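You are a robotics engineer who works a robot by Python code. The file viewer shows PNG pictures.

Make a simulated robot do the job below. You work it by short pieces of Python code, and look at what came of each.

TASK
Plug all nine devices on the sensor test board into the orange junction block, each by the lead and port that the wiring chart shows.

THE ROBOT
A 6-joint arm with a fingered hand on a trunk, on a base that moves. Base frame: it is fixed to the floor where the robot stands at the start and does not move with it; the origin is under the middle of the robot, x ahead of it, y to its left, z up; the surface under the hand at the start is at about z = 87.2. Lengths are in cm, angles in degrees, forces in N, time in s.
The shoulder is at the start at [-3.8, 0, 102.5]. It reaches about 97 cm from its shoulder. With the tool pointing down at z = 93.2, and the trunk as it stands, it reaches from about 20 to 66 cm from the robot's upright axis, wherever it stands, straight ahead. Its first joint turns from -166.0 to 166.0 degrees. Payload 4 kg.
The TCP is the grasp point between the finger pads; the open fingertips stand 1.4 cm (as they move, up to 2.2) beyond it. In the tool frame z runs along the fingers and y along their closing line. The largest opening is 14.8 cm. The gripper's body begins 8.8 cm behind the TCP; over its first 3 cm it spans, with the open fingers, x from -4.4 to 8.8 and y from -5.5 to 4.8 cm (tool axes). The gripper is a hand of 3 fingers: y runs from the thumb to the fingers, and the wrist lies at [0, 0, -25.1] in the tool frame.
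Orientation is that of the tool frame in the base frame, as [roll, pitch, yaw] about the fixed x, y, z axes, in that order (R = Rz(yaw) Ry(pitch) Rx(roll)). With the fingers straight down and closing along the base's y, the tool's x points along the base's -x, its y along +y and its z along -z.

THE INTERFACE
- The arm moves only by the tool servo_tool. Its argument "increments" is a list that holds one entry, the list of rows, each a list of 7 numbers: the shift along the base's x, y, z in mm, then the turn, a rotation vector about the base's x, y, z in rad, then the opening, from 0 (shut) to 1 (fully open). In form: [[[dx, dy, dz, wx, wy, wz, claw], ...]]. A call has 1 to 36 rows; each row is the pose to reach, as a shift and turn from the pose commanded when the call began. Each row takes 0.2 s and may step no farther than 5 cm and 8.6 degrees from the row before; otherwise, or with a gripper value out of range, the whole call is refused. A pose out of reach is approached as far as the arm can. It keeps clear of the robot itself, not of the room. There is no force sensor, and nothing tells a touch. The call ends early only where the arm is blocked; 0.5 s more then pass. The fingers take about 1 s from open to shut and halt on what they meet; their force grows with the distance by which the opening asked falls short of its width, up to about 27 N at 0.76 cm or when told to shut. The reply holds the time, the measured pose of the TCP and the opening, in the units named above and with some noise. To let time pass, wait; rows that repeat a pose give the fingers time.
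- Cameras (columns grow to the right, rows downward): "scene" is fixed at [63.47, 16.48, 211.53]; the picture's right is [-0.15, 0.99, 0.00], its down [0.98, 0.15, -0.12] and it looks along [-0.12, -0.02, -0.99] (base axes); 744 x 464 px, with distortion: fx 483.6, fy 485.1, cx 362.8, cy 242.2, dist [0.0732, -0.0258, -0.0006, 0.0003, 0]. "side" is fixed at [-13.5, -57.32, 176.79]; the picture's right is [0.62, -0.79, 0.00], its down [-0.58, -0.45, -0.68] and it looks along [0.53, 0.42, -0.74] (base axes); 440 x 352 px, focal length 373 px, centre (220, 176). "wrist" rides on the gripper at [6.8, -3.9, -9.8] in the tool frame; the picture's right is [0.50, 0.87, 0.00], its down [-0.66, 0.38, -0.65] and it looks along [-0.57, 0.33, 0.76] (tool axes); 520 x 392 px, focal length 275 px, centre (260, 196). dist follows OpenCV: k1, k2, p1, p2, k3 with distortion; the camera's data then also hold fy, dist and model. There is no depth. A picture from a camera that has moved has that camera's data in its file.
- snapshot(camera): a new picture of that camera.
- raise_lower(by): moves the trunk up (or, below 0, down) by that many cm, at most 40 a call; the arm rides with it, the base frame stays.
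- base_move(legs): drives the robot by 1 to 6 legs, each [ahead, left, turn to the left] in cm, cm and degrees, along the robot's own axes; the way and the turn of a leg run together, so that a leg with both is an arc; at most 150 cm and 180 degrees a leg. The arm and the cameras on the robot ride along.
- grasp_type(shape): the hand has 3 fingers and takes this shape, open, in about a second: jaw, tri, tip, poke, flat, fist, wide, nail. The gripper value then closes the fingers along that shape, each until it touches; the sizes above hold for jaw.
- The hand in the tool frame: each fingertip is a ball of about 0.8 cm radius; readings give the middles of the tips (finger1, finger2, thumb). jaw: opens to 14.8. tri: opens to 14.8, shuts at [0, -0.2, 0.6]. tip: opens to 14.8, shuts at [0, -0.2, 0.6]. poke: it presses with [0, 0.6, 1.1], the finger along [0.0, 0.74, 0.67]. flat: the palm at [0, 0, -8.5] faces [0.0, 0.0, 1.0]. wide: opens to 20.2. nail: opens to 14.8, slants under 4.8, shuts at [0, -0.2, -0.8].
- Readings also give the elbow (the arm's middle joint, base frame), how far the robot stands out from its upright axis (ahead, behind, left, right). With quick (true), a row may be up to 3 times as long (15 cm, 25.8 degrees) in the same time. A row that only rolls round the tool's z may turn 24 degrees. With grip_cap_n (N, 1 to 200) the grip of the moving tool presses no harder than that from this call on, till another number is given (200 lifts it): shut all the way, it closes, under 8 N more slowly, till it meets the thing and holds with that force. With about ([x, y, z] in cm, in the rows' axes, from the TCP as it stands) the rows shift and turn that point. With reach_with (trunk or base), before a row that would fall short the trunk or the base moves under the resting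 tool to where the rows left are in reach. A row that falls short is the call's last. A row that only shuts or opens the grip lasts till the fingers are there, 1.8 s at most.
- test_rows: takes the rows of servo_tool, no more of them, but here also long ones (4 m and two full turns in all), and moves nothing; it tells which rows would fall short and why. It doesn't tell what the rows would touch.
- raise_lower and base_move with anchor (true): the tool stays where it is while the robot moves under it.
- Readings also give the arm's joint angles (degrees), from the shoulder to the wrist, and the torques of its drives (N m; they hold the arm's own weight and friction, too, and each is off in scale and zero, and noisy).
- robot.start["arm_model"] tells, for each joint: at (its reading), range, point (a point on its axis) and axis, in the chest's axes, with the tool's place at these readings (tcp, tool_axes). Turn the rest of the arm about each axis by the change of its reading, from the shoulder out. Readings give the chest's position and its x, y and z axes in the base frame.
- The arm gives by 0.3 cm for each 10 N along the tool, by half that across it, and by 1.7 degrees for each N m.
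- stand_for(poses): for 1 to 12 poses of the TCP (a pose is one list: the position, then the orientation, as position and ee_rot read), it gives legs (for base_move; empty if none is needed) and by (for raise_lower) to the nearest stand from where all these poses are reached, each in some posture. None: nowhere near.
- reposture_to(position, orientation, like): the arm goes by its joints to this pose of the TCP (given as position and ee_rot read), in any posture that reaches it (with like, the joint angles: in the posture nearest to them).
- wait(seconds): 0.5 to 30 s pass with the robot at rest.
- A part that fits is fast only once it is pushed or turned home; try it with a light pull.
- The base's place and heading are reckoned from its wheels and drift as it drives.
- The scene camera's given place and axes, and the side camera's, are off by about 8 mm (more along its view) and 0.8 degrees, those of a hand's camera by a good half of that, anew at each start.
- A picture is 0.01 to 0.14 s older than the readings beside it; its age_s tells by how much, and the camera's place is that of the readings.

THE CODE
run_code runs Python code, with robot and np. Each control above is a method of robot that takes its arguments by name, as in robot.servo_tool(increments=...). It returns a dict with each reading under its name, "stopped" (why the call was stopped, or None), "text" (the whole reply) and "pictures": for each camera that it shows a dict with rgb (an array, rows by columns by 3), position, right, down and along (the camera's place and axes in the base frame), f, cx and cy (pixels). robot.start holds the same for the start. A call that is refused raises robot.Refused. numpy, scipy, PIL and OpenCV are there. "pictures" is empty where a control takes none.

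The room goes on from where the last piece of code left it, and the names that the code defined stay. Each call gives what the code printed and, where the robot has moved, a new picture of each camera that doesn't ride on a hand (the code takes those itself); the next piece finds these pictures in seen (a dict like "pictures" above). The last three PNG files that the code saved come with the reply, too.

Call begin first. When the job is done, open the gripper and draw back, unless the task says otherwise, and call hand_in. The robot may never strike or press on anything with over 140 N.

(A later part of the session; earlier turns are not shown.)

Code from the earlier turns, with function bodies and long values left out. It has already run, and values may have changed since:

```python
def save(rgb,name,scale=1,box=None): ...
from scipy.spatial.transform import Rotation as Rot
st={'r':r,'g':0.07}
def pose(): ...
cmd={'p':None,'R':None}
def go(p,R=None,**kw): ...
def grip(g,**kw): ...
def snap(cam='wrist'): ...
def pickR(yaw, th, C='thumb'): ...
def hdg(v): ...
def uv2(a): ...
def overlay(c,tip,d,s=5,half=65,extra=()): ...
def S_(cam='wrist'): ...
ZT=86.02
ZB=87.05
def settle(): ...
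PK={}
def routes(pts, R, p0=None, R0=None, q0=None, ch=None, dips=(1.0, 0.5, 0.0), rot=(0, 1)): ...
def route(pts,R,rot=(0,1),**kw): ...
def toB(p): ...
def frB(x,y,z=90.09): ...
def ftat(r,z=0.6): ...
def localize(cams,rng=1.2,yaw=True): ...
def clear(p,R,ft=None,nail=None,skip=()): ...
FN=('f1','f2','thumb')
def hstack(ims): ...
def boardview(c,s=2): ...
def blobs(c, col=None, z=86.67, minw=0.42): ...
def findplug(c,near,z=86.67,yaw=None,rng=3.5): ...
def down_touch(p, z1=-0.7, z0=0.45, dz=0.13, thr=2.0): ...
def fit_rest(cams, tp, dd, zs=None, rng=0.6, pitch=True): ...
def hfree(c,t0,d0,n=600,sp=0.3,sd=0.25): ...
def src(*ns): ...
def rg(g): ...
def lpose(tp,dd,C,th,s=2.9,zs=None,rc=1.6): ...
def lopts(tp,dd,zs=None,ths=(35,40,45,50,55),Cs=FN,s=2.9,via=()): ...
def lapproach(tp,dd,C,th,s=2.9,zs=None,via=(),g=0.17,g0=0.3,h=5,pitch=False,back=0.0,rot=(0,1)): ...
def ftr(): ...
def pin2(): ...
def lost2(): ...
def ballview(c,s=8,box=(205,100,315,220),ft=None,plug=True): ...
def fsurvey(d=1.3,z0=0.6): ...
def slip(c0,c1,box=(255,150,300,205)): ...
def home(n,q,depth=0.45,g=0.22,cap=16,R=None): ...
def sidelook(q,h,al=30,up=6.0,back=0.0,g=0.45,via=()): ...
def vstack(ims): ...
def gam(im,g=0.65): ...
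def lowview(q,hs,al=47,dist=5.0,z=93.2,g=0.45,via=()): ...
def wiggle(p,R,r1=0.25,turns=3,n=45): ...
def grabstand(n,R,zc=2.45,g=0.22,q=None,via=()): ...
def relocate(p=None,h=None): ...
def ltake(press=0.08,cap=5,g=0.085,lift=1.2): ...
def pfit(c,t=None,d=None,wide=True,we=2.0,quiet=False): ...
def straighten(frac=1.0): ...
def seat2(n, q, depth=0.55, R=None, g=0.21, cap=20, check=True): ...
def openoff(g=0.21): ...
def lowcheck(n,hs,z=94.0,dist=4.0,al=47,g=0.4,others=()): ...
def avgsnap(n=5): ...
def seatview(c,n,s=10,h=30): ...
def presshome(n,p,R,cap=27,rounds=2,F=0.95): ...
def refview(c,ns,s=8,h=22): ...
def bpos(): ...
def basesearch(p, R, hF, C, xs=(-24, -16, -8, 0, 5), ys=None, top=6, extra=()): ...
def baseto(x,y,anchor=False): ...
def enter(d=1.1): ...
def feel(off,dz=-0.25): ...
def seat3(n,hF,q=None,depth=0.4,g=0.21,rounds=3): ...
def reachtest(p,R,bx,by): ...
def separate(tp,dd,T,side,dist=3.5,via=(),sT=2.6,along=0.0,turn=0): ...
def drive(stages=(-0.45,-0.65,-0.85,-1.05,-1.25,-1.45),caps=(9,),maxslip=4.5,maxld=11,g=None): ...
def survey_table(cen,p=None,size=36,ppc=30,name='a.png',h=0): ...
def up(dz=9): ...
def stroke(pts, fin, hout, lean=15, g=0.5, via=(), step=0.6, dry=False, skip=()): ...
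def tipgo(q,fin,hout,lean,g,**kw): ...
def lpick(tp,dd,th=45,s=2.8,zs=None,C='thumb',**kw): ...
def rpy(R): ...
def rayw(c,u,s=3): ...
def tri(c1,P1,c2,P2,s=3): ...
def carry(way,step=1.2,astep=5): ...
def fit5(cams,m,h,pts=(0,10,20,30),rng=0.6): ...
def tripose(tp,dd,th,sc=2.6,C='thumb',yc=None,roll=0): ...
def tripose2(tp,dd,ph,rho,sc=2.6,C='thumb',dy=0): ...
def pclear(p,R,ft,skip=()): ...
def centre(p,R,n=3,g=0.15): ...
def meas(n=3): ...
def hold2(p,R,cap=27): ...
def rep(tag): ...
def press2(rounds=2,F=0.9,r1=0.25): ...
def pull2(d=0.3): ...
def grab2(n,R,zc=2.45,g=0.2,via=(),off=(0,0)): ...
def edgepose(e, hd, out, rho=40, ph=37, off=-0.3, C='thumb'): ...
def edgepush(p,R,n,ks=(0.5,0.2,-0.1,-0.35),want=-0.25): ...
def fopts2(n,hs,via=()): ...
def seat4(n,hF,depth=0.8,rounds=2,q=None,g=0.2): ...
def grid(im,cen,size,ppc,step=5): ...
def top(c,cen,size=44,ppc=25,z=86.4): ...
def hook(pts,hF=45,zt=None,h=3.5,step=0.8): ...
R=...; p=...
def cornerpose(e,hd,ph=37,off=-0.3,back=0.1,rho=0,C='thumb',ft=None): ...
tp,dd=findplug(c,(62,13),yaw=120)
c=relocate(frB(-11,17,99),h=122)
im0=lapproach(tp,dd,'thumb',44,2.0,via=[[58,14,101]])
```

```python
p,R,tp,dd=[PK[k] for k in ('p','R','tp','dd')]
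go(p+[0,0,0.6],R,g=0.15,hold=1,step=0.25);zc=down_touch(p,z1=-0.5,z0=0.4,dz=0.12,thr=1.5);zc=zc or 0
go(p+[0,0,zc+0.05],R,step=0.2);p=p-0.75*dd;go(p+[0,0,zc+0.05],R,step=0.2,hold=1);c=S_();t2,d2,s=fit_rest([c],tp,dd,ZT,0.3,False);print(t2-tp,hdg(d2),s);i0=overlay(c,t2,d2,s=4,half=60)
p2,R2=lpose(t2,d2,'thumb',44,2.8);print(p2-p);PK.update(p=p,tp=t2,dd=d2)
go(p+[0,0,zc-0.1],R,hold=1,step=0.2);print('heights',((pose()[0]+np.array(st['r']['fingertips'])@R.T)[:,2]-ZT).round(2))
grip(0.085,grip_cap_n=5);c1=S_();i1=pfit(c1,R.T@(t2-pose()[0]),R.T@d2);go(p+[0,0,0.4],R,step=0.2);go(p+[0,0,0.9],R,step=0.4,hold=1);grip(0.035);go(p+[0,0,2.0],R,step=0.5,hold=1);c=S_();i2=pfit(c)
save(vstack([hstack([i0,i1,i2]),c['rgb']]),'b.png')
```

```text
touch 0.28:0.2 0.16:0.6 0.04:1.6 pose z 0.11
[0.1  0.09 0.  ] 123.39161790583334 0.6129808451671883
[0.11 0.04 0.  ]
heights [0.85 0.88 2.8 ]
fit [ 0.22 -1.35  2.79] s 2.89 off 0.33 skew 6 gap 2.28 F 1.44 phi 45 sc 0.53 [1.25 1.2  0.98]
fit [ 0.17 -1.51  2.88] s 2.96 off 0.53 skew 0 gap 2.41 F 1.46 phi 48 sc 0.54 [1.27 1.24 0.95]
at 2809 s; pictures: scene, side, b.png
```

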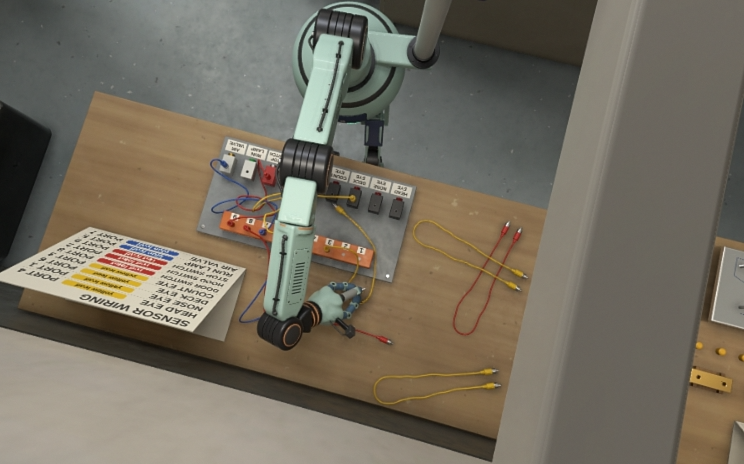

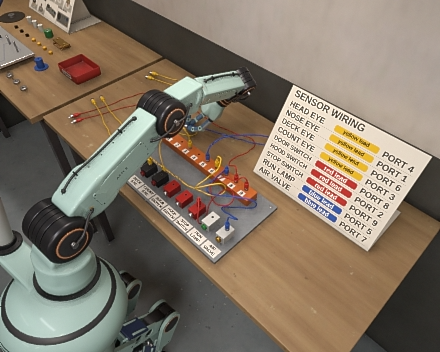

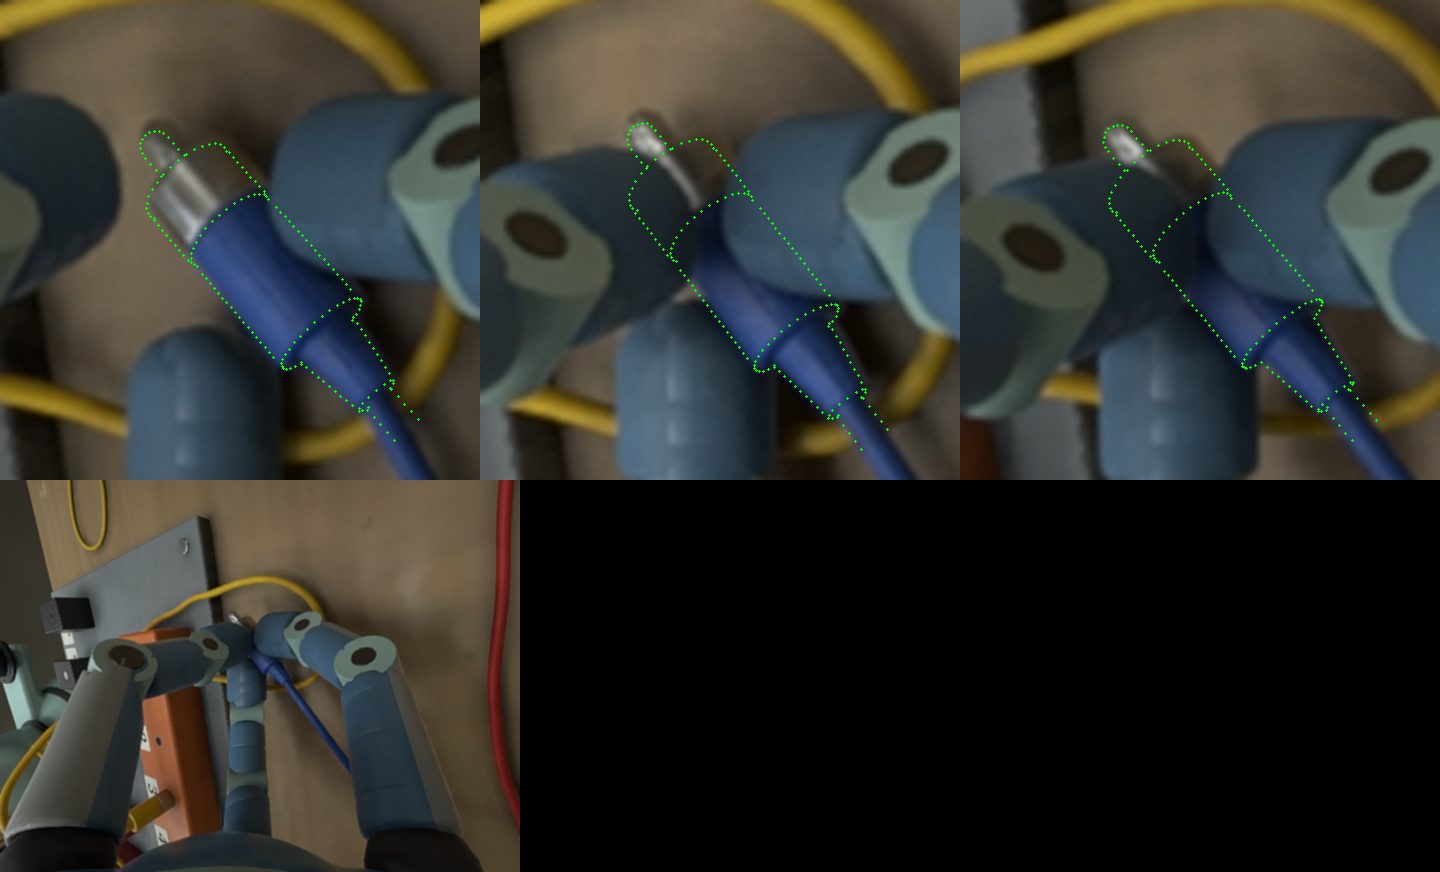

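```python
go(p+[0,0,zc+0.3],R,step=0.4,hold=1);grip(0.17);go(p+[0,0,zc+0.7],R,step=0.3,hold=2);settle();c=S_();print(ftr());t2,d2,s=fit_rest([c],t2,d2,ZT,0.6,False);print(t2,hdg(d2),s);i0=overlay(c,t2,d2,s=4,half=60)
p2,R2=lpose(t2,d2,'thumb',44,2.7);print(p2-p);PK.update(p=p2,R=R2,tp=t2,dd=d2);save(i0,'b.png');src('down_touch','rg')
```

```text
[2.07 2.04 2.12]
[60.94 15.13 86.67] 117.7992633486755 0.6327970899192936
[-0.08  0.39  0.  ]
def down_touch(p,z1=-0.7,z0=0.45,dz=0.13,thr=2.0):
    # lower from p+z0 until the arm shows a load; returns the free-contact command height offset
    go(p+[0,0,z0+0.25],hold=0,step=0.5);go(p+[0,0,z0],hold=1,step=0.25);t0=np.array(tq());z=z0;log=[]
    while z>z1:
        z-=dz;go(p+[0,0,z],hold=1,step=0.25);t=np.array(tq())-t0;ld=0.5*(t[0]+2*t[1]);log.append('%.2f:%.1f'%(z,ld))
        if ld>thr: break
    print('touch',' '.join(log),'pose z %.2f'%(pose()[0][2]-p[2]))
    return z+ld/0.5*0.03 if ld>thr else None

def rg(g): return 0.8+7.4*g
at 2815 s; pictures: scene, side, b.png
```

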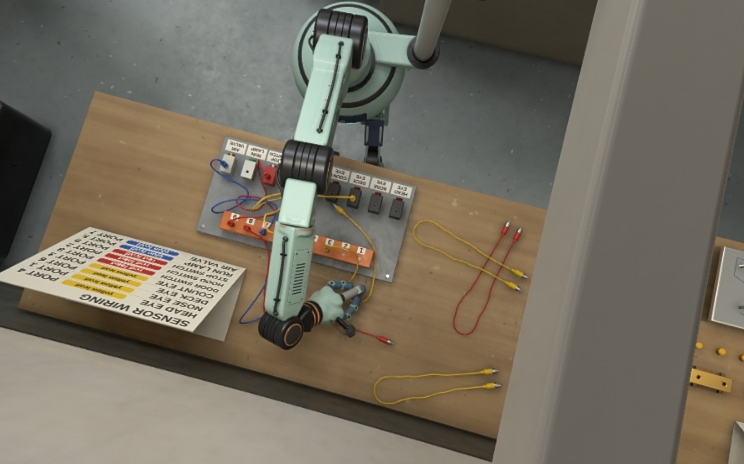

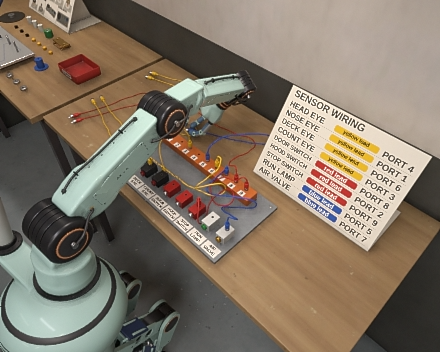

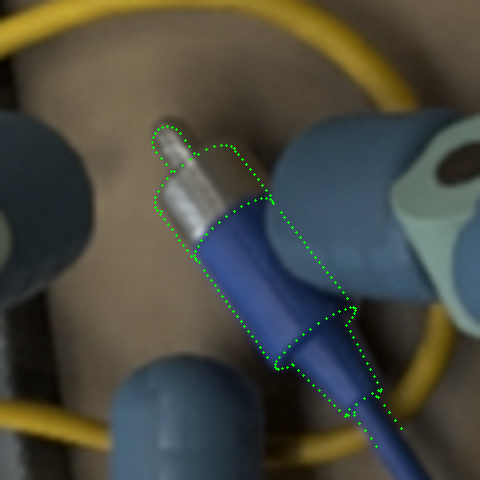

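```python
im=ltake(lift=0.9);grip(0.035,grip_cap_n=5);go(cmd['p']+[0,0,0.6],hold=1);i3=pfit(S_());print(st['r']['fingertips']);save(hstack([im,i3]),'b.png')
```

```text
touch 0.28:-0.1 0.16:0.1 0.04:1.6 pose z -0.03
zc 0.13 heights [0.84 0.75 2.57]
fit [ 0.04 -1.34  2.5 ] s 2.73 off 0.18 skew 1 gap 2.49 F 1.43 phi 48 sc 0.51 [1.32 1.41 1.18]
fit [ 0.01 -1.41  2.56] s 2.78 off 0.24 skew 1 gap 2.52 F 1.33 phi 47 sc 0.55 [1.29 1.39 1.1 ]
[[1.21, 0.45, 0.49], [-1.31, 0.46, 0.49], [0.02, -1.1, 0.45]]
fit [ 0.01 -1.41  2.57] s 2.78 off 0.24 skew 1 gap 2.52 F 1.33 phi 47 sc 0.55 [1.29 1.39 1.1 ]
[[1.21, 0.45, 0.49], [-1.31, 0.46, 0.49], [0.02, -1.1, 0.45]]
at 2824 s; pictures: scene, side, b.png
```

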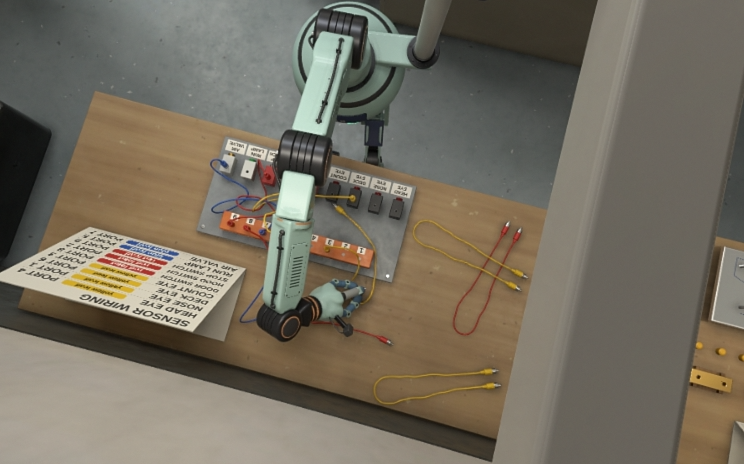

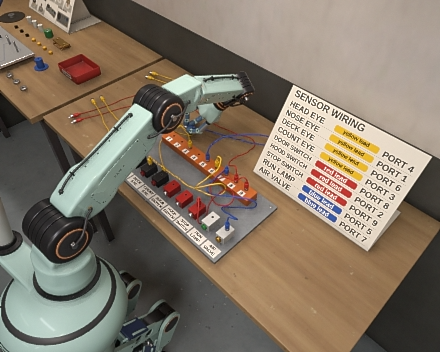

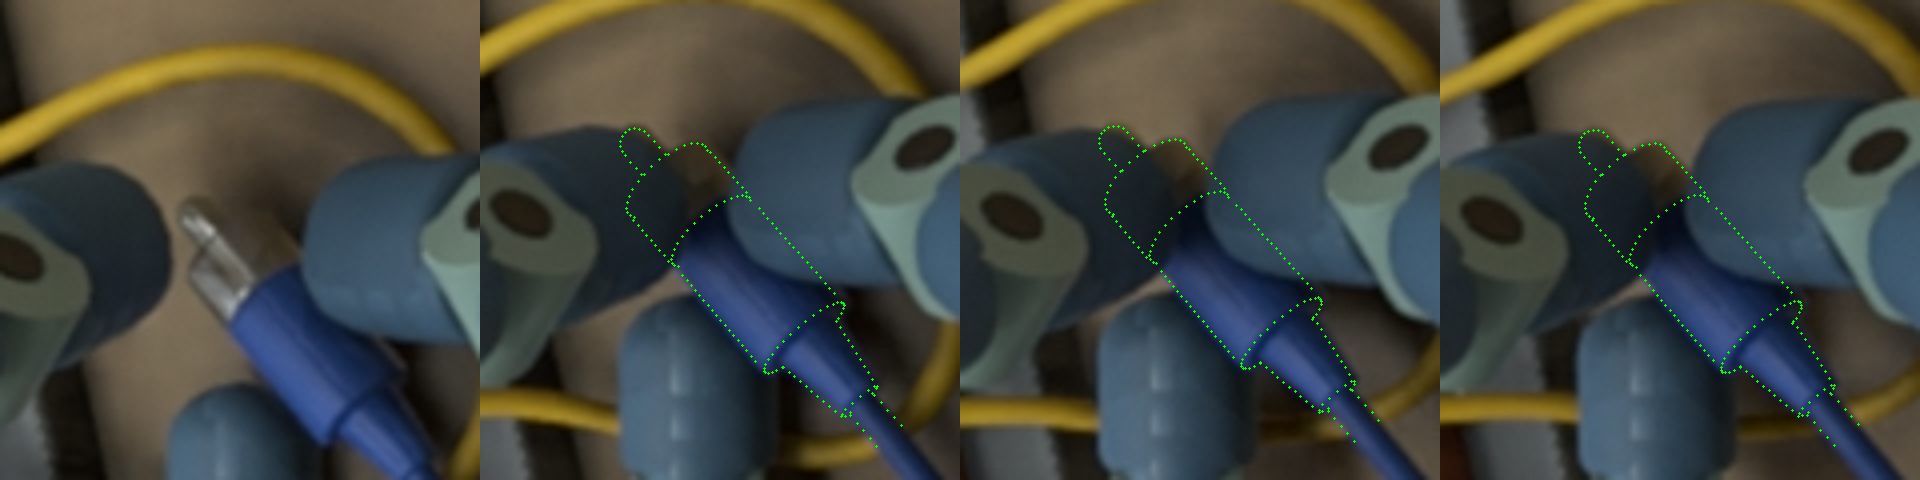

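```python
p,R,n=cornerpose(frB(-12.8,21.3,90.09),122,rho=15,back=0.05);R0=cmd['R']
way=[(cmd['p']+[-1,1,4.5],R0),(np.array([54,19,95.5]),R0),(np.array([44,22,95.5]),R),(p+2.5*n,R),(p+1.3*n,R)]
im=carry(way,step=1.5);print(pose()[0]-cmd['p']);c=S_();save(im,'a.png');save(boardview(c,3),'b.png')
```

```text
None [-3. 28. 97. 38. 87. 50.] [(4.96, 'block'), (4.23, 'block'), (4.39, 'HEAD'), (2.03, 'HEAD'), (0.96, 'HEAD')]
fit [ 0.01 -1.41  2.58] s 2.79 off 0.27 skew 1 gap 2.52 F 1.36 phi 47 sc 0.62 [1.29 1.39 1.1 ]
fit [-0.01 -1.43  2.58] s 2.80 off 0.30 skew 1 gap 2.52 F 1.37 phi 48 sc 0.61 [1.29 1.39 1.1 ]
fit [-0.13 -1.35  2.64] s 2.79 off 0.27 skew -1 gap 2.52 F 1.39 phi 45 sc 0.51 [1.29 1.39 1.1 ]
fit [-0.1  -1.33  2.69] s 2.82 off 0.29 skew -1 gap 2.52 F 1.43 phi 45 sc 0.55 [1.29 1.39 1.1 ]
fit [-0.09 -1.37  2.64] s 2.81 off 0.26 skew -1 gap 2.52 F 1.38 phi 46 sc 0.50 [1.29 1.39 1.1 ]
[-0.1   0.1  -0.08]
at 2831 s; pictures: scene, side, a.png, b.png
```

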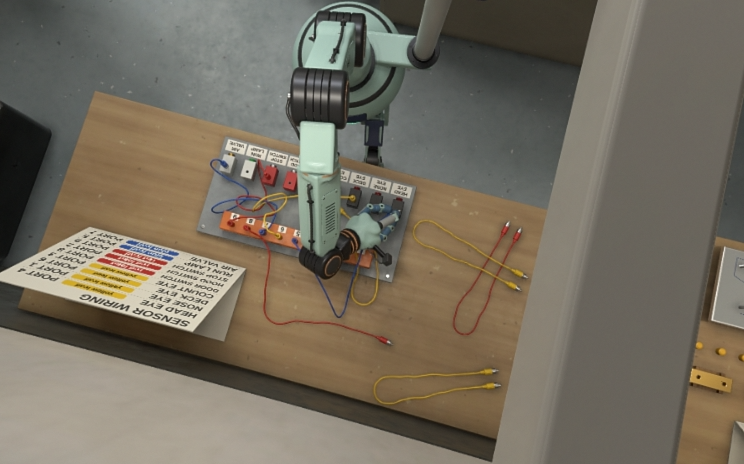

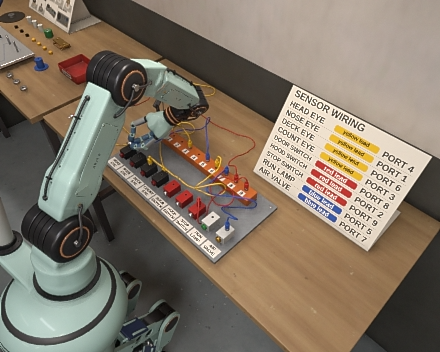

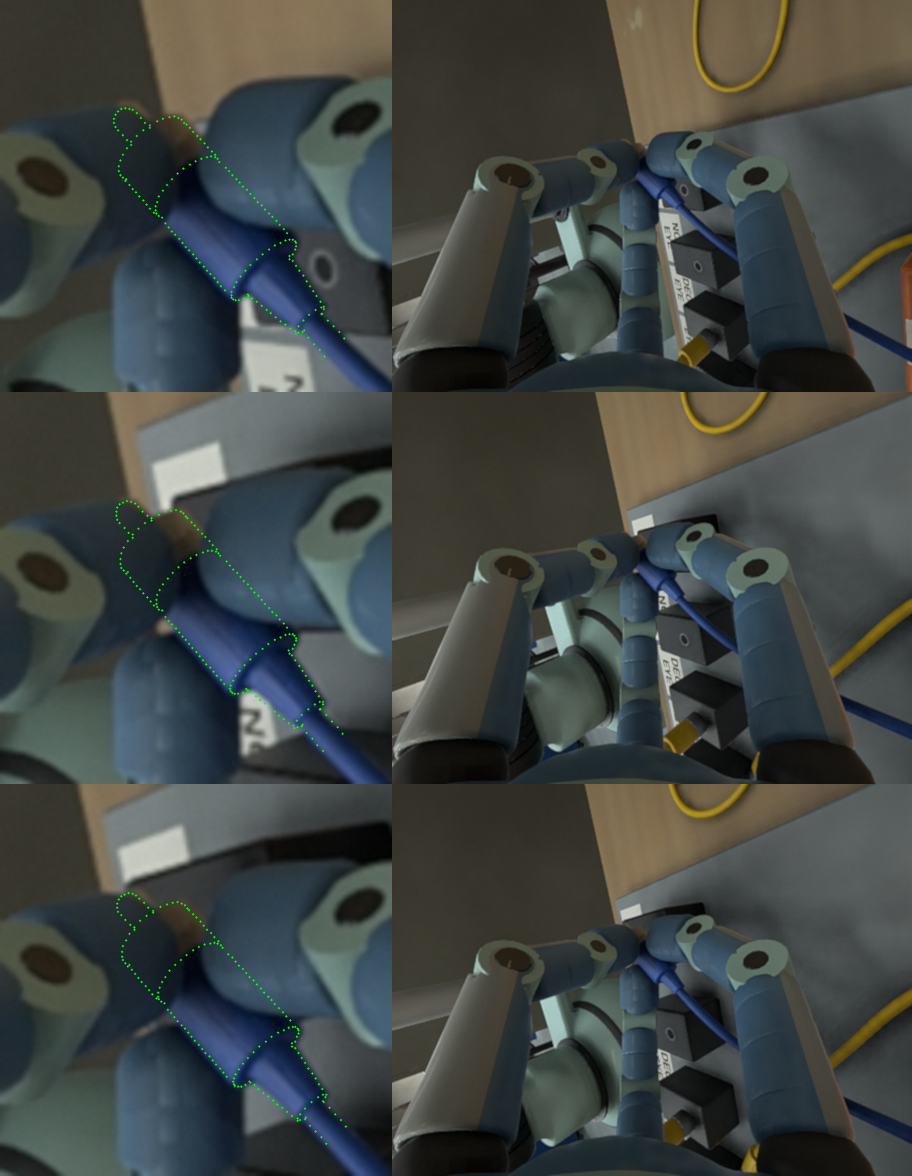

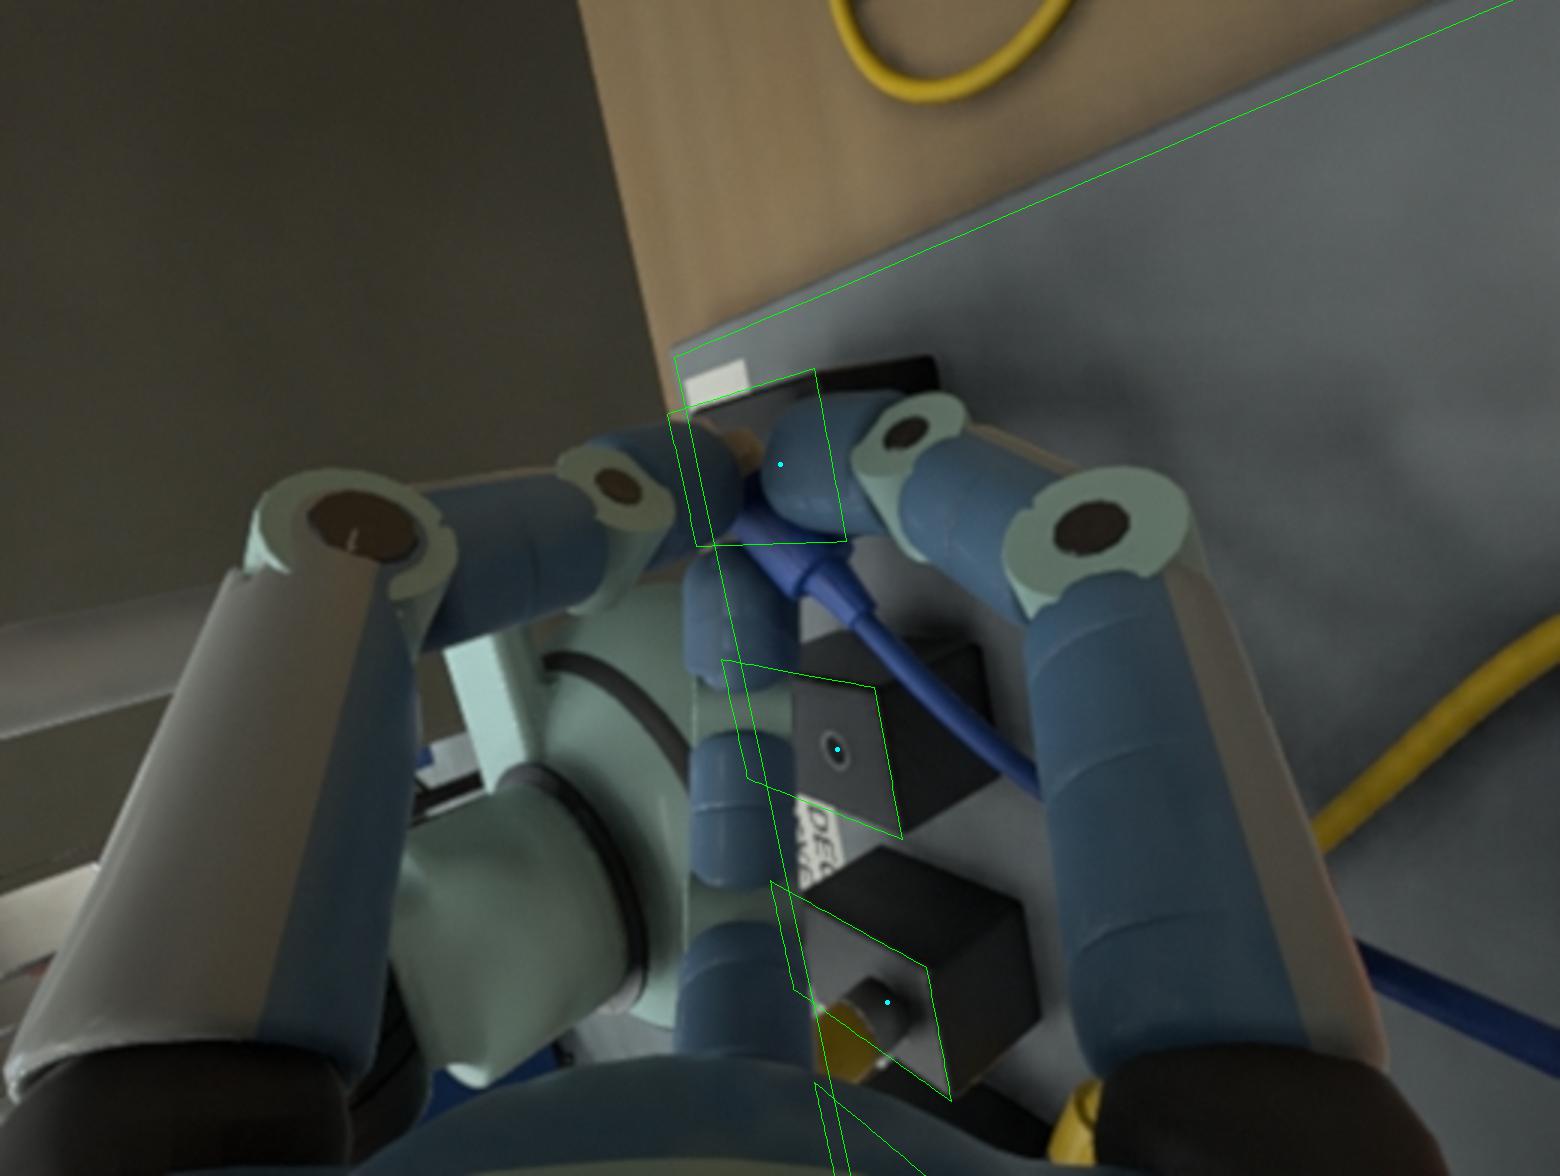

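```python
p,ims=edgepush(p,R,n,ks=(0.4,0.1,-0.15,-0.4),want=-0.12);save(hstack(ims),'b.png')
```

```text
fit [-0.15 -1.32  2.8 ] s 2.80 off 0.20 skew -0 gap 2.57 F 1.32 phi 39 sc 0.49 [1.24 1.4  1.1 ]
  k 0.4 err 0.28 [2.4 1.2]
fit [-0.06 -1.39  2.6 ] s 2.75 off -0.05 skew -4 gap 2.52 F 1.17 phi 36 sc 0.48 [1.33 1.24 1.19]
  k 0.1 err 0.32 [4.7 2. ]
fit [-0.13 -1.48  2.81] s 2.93 off -0.02 skew 1 gap 2.64 F 1.32 phi 37 sc 0.47 [1.23 1.47 1.34]
  k -0.15 err 0.33 [5.8 2.7]
fit [-0.08 -1.63  2.76] s 3.01 off -0.26 skew 3 gap 2.51 F 1.15 phi 36 sc 0.50 [1.23 1.38 1.36]
  k -0.4 err 0.50 [8.1 2.8]
at 2836 s; pictures: scene, side, b.png
```

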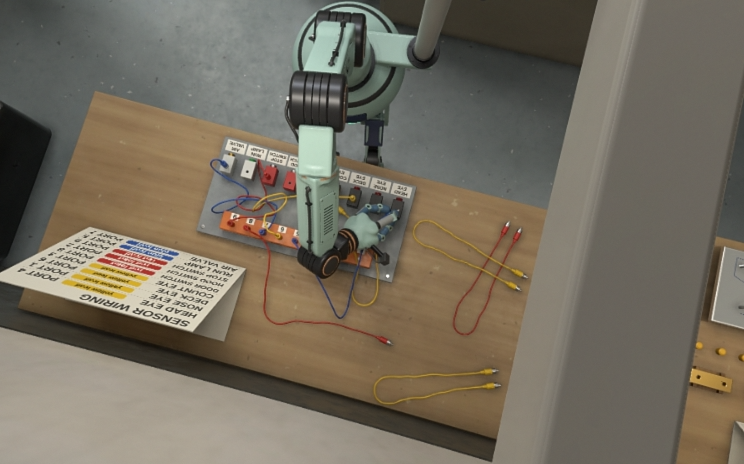

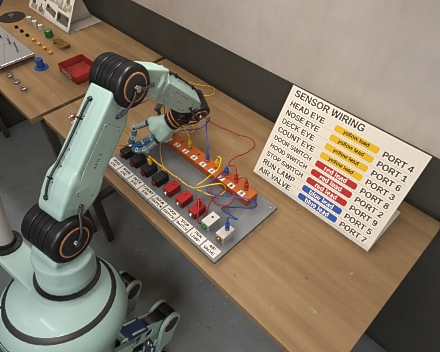

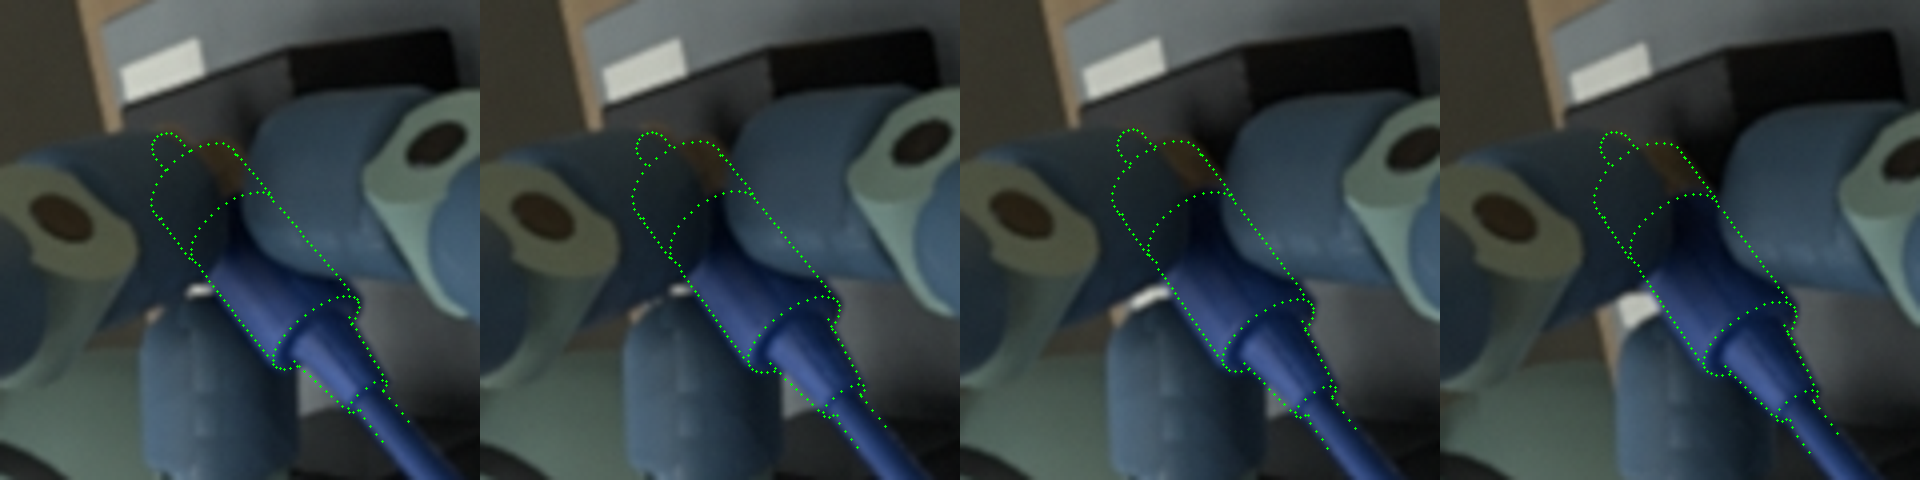

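```python
def edgeend(p,R,n,cap=11):
    grip(0,grip_cap_n=8);go(p+0.3*n,R,step=0.2);go(p+1.5*n,R,step=0.5,hold=1);c=S_();i1=pfit(c);grip(0,grip_cap_n=cap);go(p+3*n,R,step=0.8,hold=1);c=S_();i2=pfit(c);i3=hfree(c,PK['htp'],PK['hd']);print(pin2(),st['r']['fingertips']);return hstack([i1,i2,i3])
save(edgeend(p,R,n),'b.png');fopts2('RUN',(150,172,190,210,232,250,290),via=[[42,15,106],[38,-12,106]])
```

```text
fit [-0.29 -1.18  3.06] s 2.70 off -1.09 skew -2 gap 1.71 F 0.09 phi 10 sc 0.35 [0.84 0.97 0.89]
fit [-0.74 -0.83  4.22] s 3.76 off -0.78 skew -5 gap 1.13 F 0.12 phi 12 sc 0.36 [0.55 0.68 0.66]
free fit [-8.6   3.31 18.05] [-0.45  0.2   0.87] phi 29.8 score 0.36
s 19.63 off -1.03 skew -21 gap 1.13 F 0.42 phi 30 [[0.48, 0.27, 0.65], [-0.64, 0.24, 0.54], [-0.07, -0.66, 0.77]]
150 cam 88 (17.83, 'RUN') (9, None) (9, None) (36, array([ 55.,   5.,  88.,  28., 104., -26.]))
172 cam 110 (17.83, 'RUN') (9, None) (9, None) (58, array([ 49.,   9.,  81.,  20., 110., -41.]))
190 cam 128 (17.83, 'RUN') (9, None) (9, None) (76, array([ 44.,  11.,  78.,  13., 113., -54.]))
210 cam 148 (17.83, 'RUN') (9, None) (9, None) (96, array([ 38.,  12.,  76.,   5., 113., -69.]))
232 cam 170 (17.83, 'RUN') (9, None) (9, None) (118, array([ 32.,  10.,  78.,  -4., 111., -86.]))
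250 cam -172 (17.83, 'RUN') (9, None) (9, None) (136, array([ 27.,   7.,  82., -11., 107., -99.]))
290 cam -132 (17.83, 'RUN') (9, None) (9, None) (176, array([  18.,   -4.,   96.,  -23.,   93., -127.]))
at 2841 s; pictures: scene, side, b.png
```

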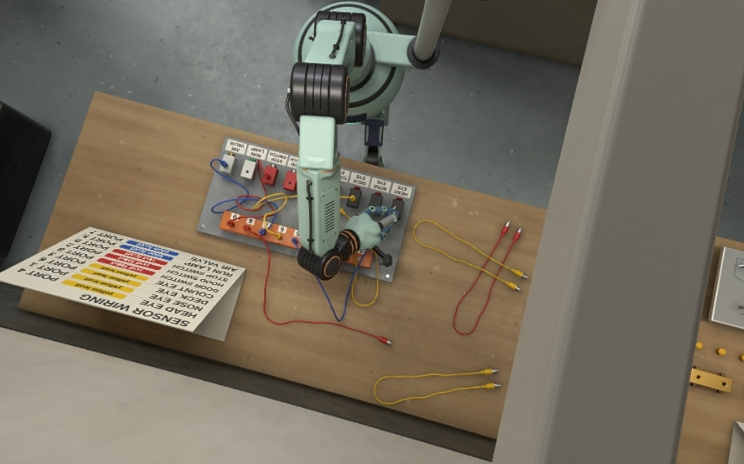

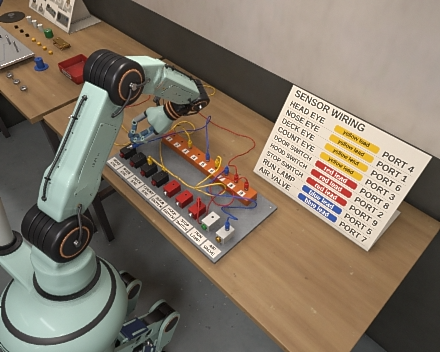

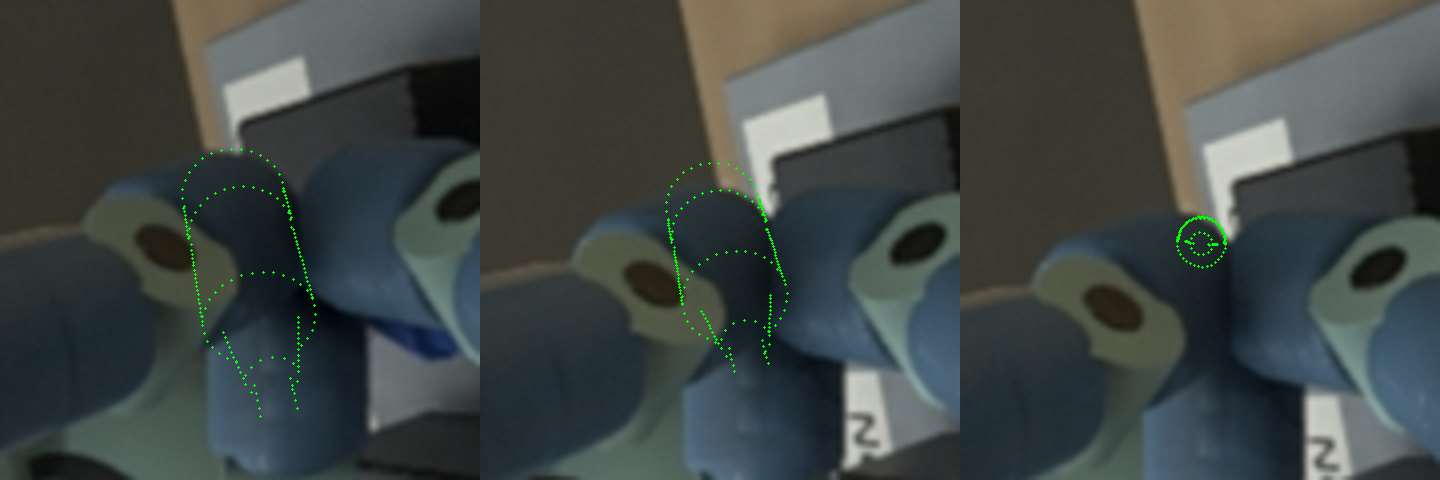

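```python
route([cmd['p']+[0,0,3],frB(-8,17,99)],pickR(140,0),g=0.7);settle();c=avgsnap(3);save(boardview(c,3),'b.png');print([b[0] for b in blobs(c,None,87.7)]);save(top(snap('scene'),(55,5),50,20),'a.png')
```

```text
[array([40.66, 18.78, 87.7 ]), array([ 52.13, -11.55,  87.7 ]), array([ 50.36, -21.74,  87.7 ])]
at 2844 s; pictures: scene, side, b.png, a.png
```

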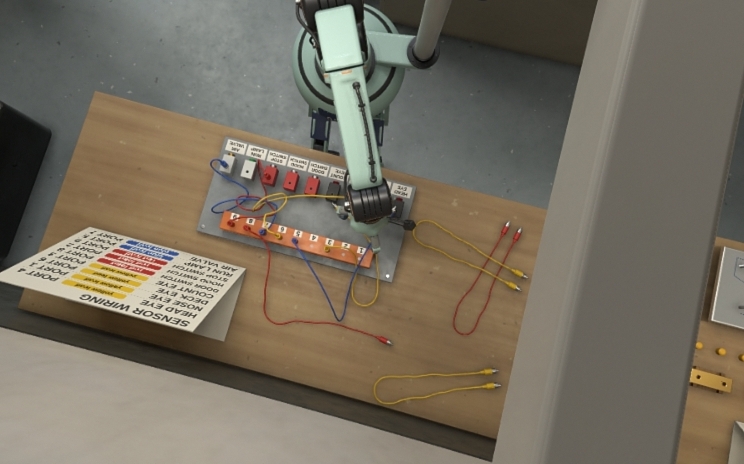

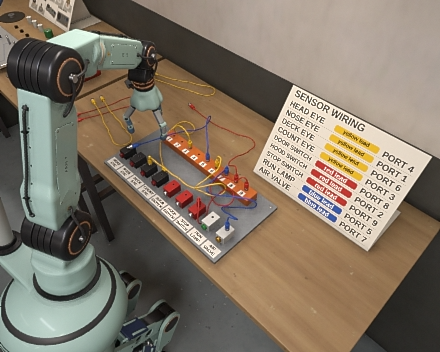

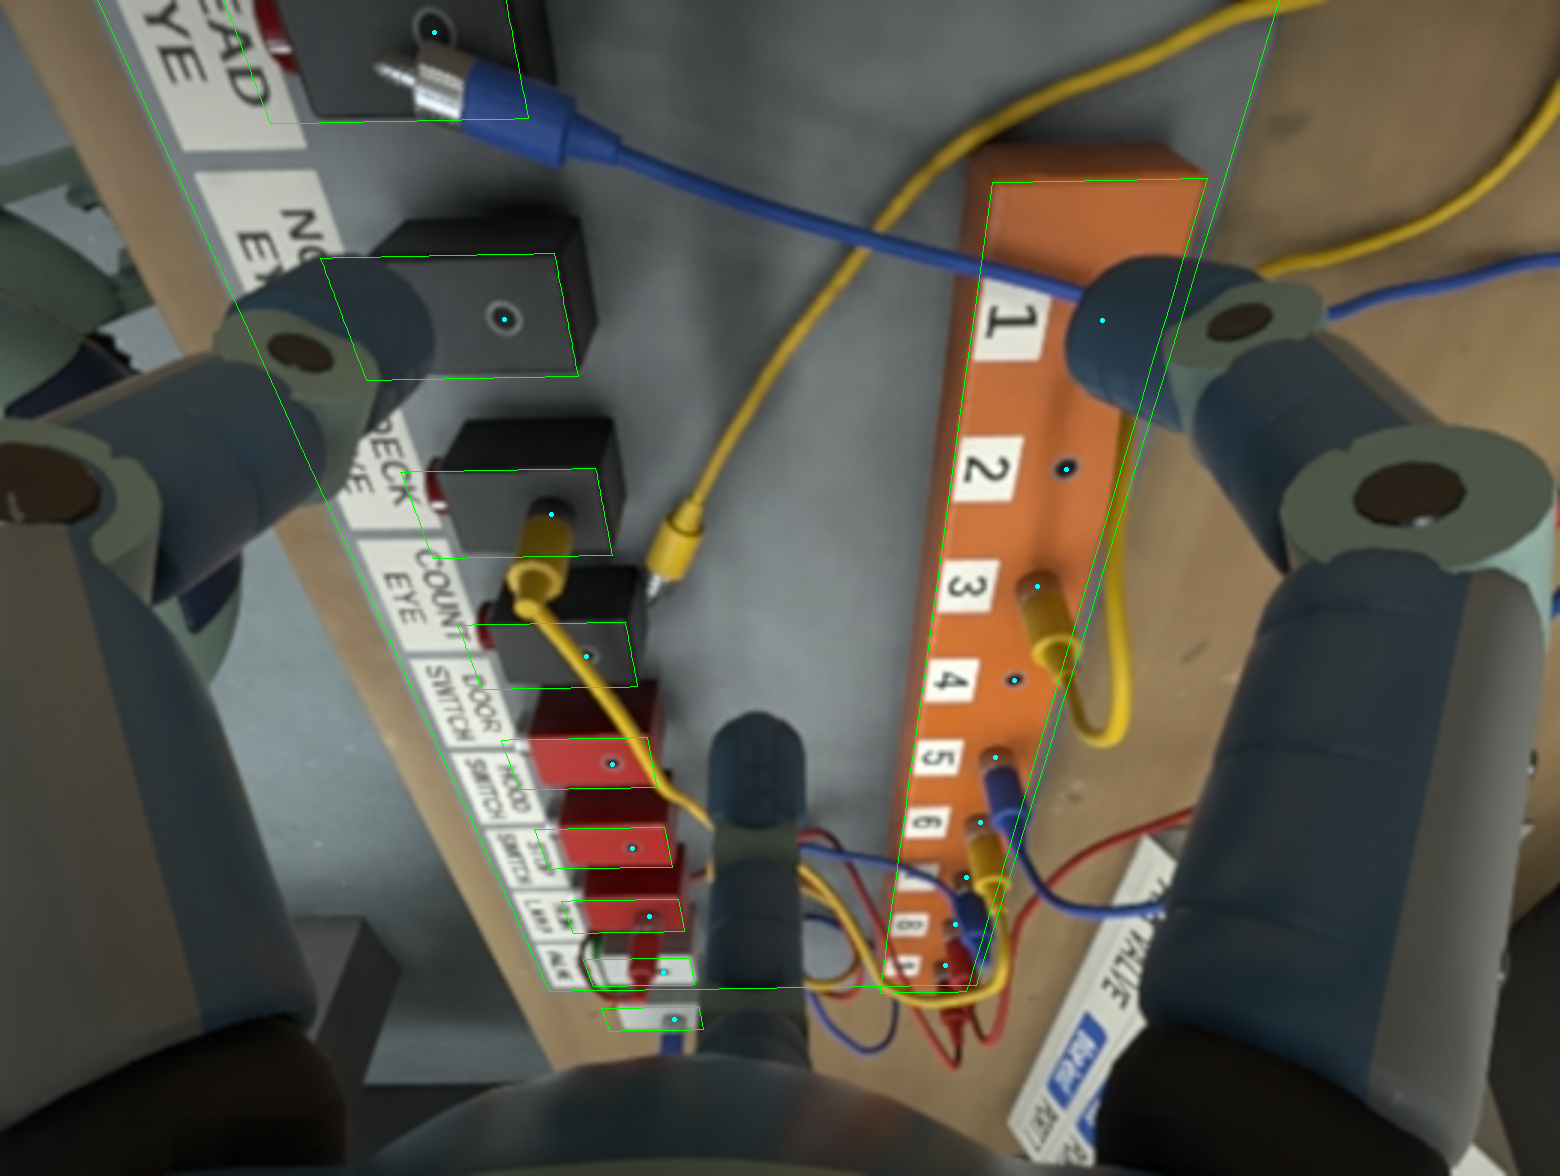

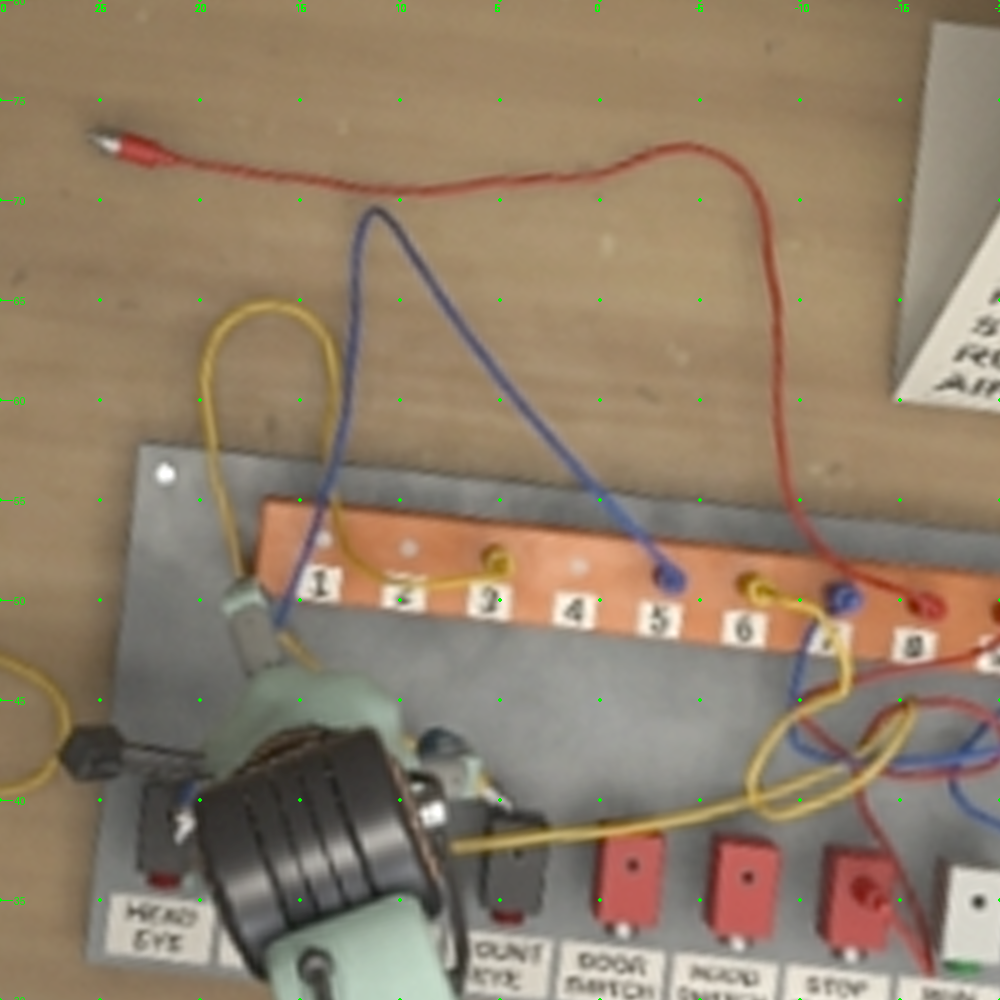

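```python
cA=c;route([frB(-12,21,97)],pickR(150,0),g=0.6);settle();cB=avgsnap(3);localize([cB],0.6,yaw=False)
m=frB(-13,21.5,90.75);tp,dd=fit5([cA,cB],m,150,pts=(0,5),rng=0.9);print(toB(tp),toB(tp-2.9*dd));save(hstack([overlay(k,tp,dd,s=4,half=70) for k in (cA,cB)]+[boardview(cB,1)]),'b.png')
for sc in (2.5,2.7):
  for ph in (30,37):
    print(sc,ph,[(rho,)+clear(*tripose2(tp,dd,ph,rho,sc),ftat(1.35))+clear(*tripose2(tp,dd,ph,rho,sc),ftat(rg(0.16)))[:1] for rho in (-25,-15,-5,5)])
```

```text
board shift [-0.04  0.08] yaw 0.00 n 4 res med 0.02 max 0.50
fit5 [39.07 20.51 90.52] hdg 152.6 pitch 3.3 sc 0.70 mid z 90.67
[-15.29  22.25  90.52] [-12.55  21.31  90.69]
2.5 30 [(-25, -0.07, 'HEAD', 7, -0.01), (-15, -0.2, 'HEAD', 0, -0.26), (-5, -0.31, 'HEAD', 0, -0.44), (5, -0.35, 'HEAD', 0, -0.53)]
2.5 37 [(-25, -0.03, 'HEAD', 7, -0.1), (-15, -0.14, 'HEAD', 0, -0.31), (-5, -0.27, 'HEAD', 0, -0.46), (5, -0.35, 'HEAD', 0, -0.38)]
2.7 30 [(-25, -0.01, 'HEAD', 7, 0.07), (-15, -0.04, 'HEAD', 0, -0.16), (-5, -0.13, 'HEAD', 0, -0.31), (5, -0.17, 'HEAD', 0, -0.38)]
2.7 37 [(-25, 0.03, 'HEAD', 7, -0.01), (-15, 0.01, 'HEAD', 0, -0.2), (-5, -0.1, 'HEAD', 0, -0.32), (5, -0.16, 'HEAD', 0, -0.26)]
at 2846 s; pictures: scene, side, b.png
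```

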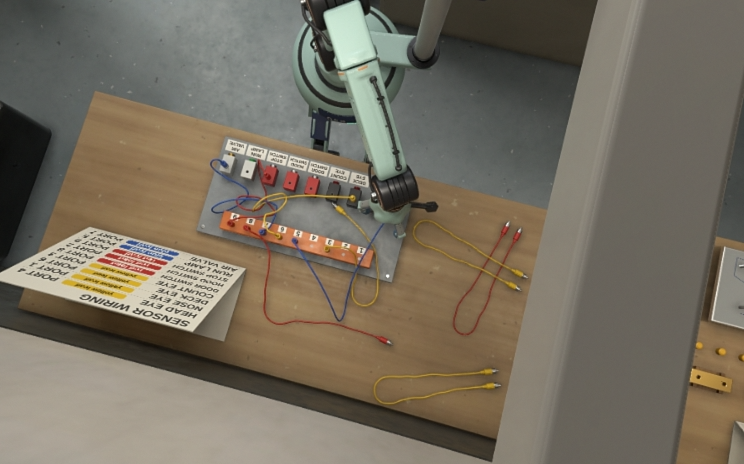

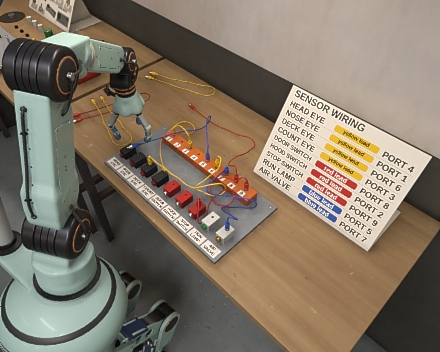

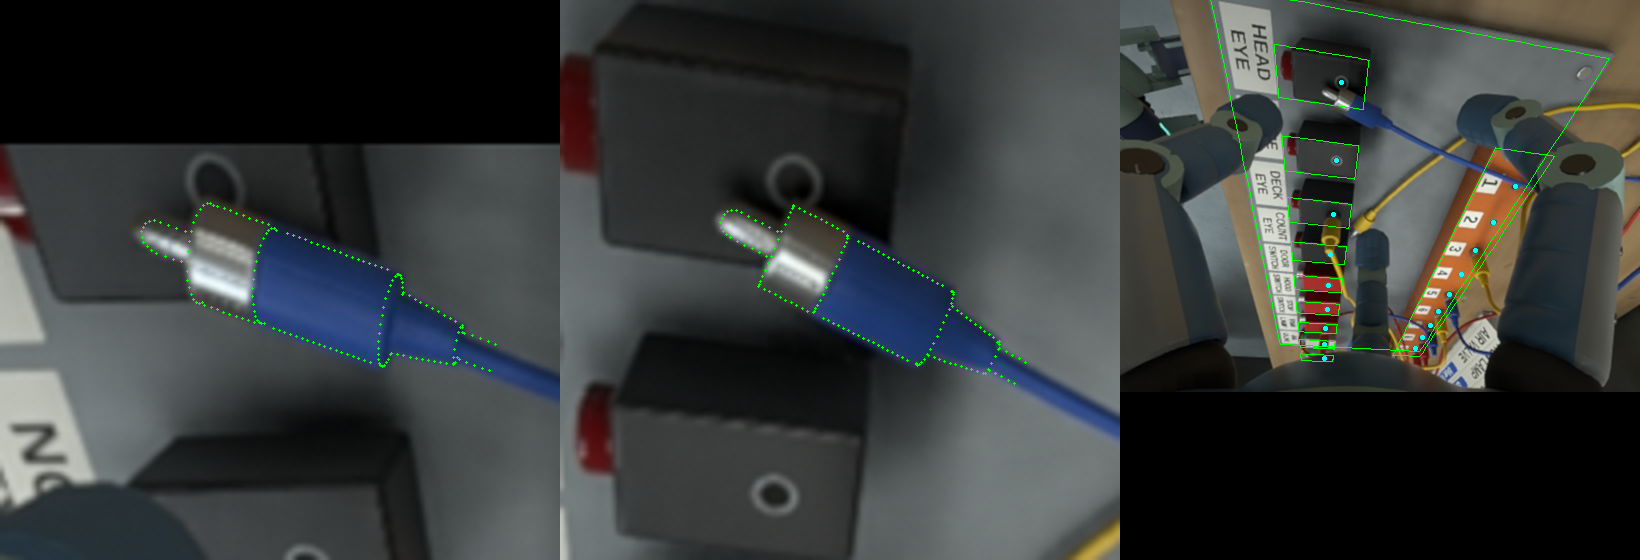

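```python
def triapproach(tp,dd,ph,rho,sc,zs,via=(),g=0.17,pitch=False):
    nn=lambda dd:Rot.from_rotvec(dd*np.radians(rho)).apply(np.cross(np.cross(dd,[0,0,1.]),dd))
    p,R=tripose2(tp,dd,ph,rho,sc);route(list(via)+[p+4*nn(dd)],R,g=0.25,grip_cap_n=5);ims=[]
    for hh in (4,1.8,0.8):
        p,R=tripose2(tp,dd,ph,rho,sc);go(p+hh*nn(dd),R,g=g,hold=2,step=0.6);settle();c=S_();tp,dd,s=fit_rest([c],tp,dd,zs,0.6,pitch);p2,R2=tripose2(tp,dd,ph,rho,sc)
        print(hh,tp,round(hdg(dd),1),round(dd[2],2),round(s,2),'off',p2-p,clear(p2,R2,ftat(rg(0.15))),clear(p2,R2,ftat(1.35)));ims.append(overlay(c,tp,dd,s=4,half=60))
        if s<0.4: save(hstack(ims),'z.png');raise RuntimeError('poor fit')
    PK.update(tp=tp,dd=dd,C='thumb',p=p2,R=R2,n=nn(dd),zs=zs,low=c);return hstack(ims+[c['rgb']])
dd=uv2(152.6);tp=np.r_[tp[:2],90.745];p,R=tripose2(tp,dd,34,-22,2.7);w,Q,d=routes([p+[0,0,5],p],R,rot=(0,0.5));print(Q[-1].round() if w else Q)
im=triapproach(tp,dd,34,-22,2.7,90.09,via=[[42,19,98]]);save(im,'b.png')
```

```text
[-3. 33. 93. 36. 92.  3.]
4 [39.1  20.49 90.75] 151.8 -0.0 0.58 off [ 0.01 -0.06  0.  ] (-0.09, 'NOSE', 8) (0.09, 'HEAD', 7)
1.8 [39.   20.49 90.75] 151.6 -0.0 0.65 off [-0.11 -0.01  0.  ] (-0.19, 'NOSE', 8) (0.08, 'HEAD', 0)
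0.8 [39.16 20.58 90.75] 151.8 -0.0 0.66 off [0.17 0.1  0.  ] (0.01, 'NOSE', 8) (-0.01, 'HEAD', 7)
at 2854 s; pictures: scene, side, b.png
```

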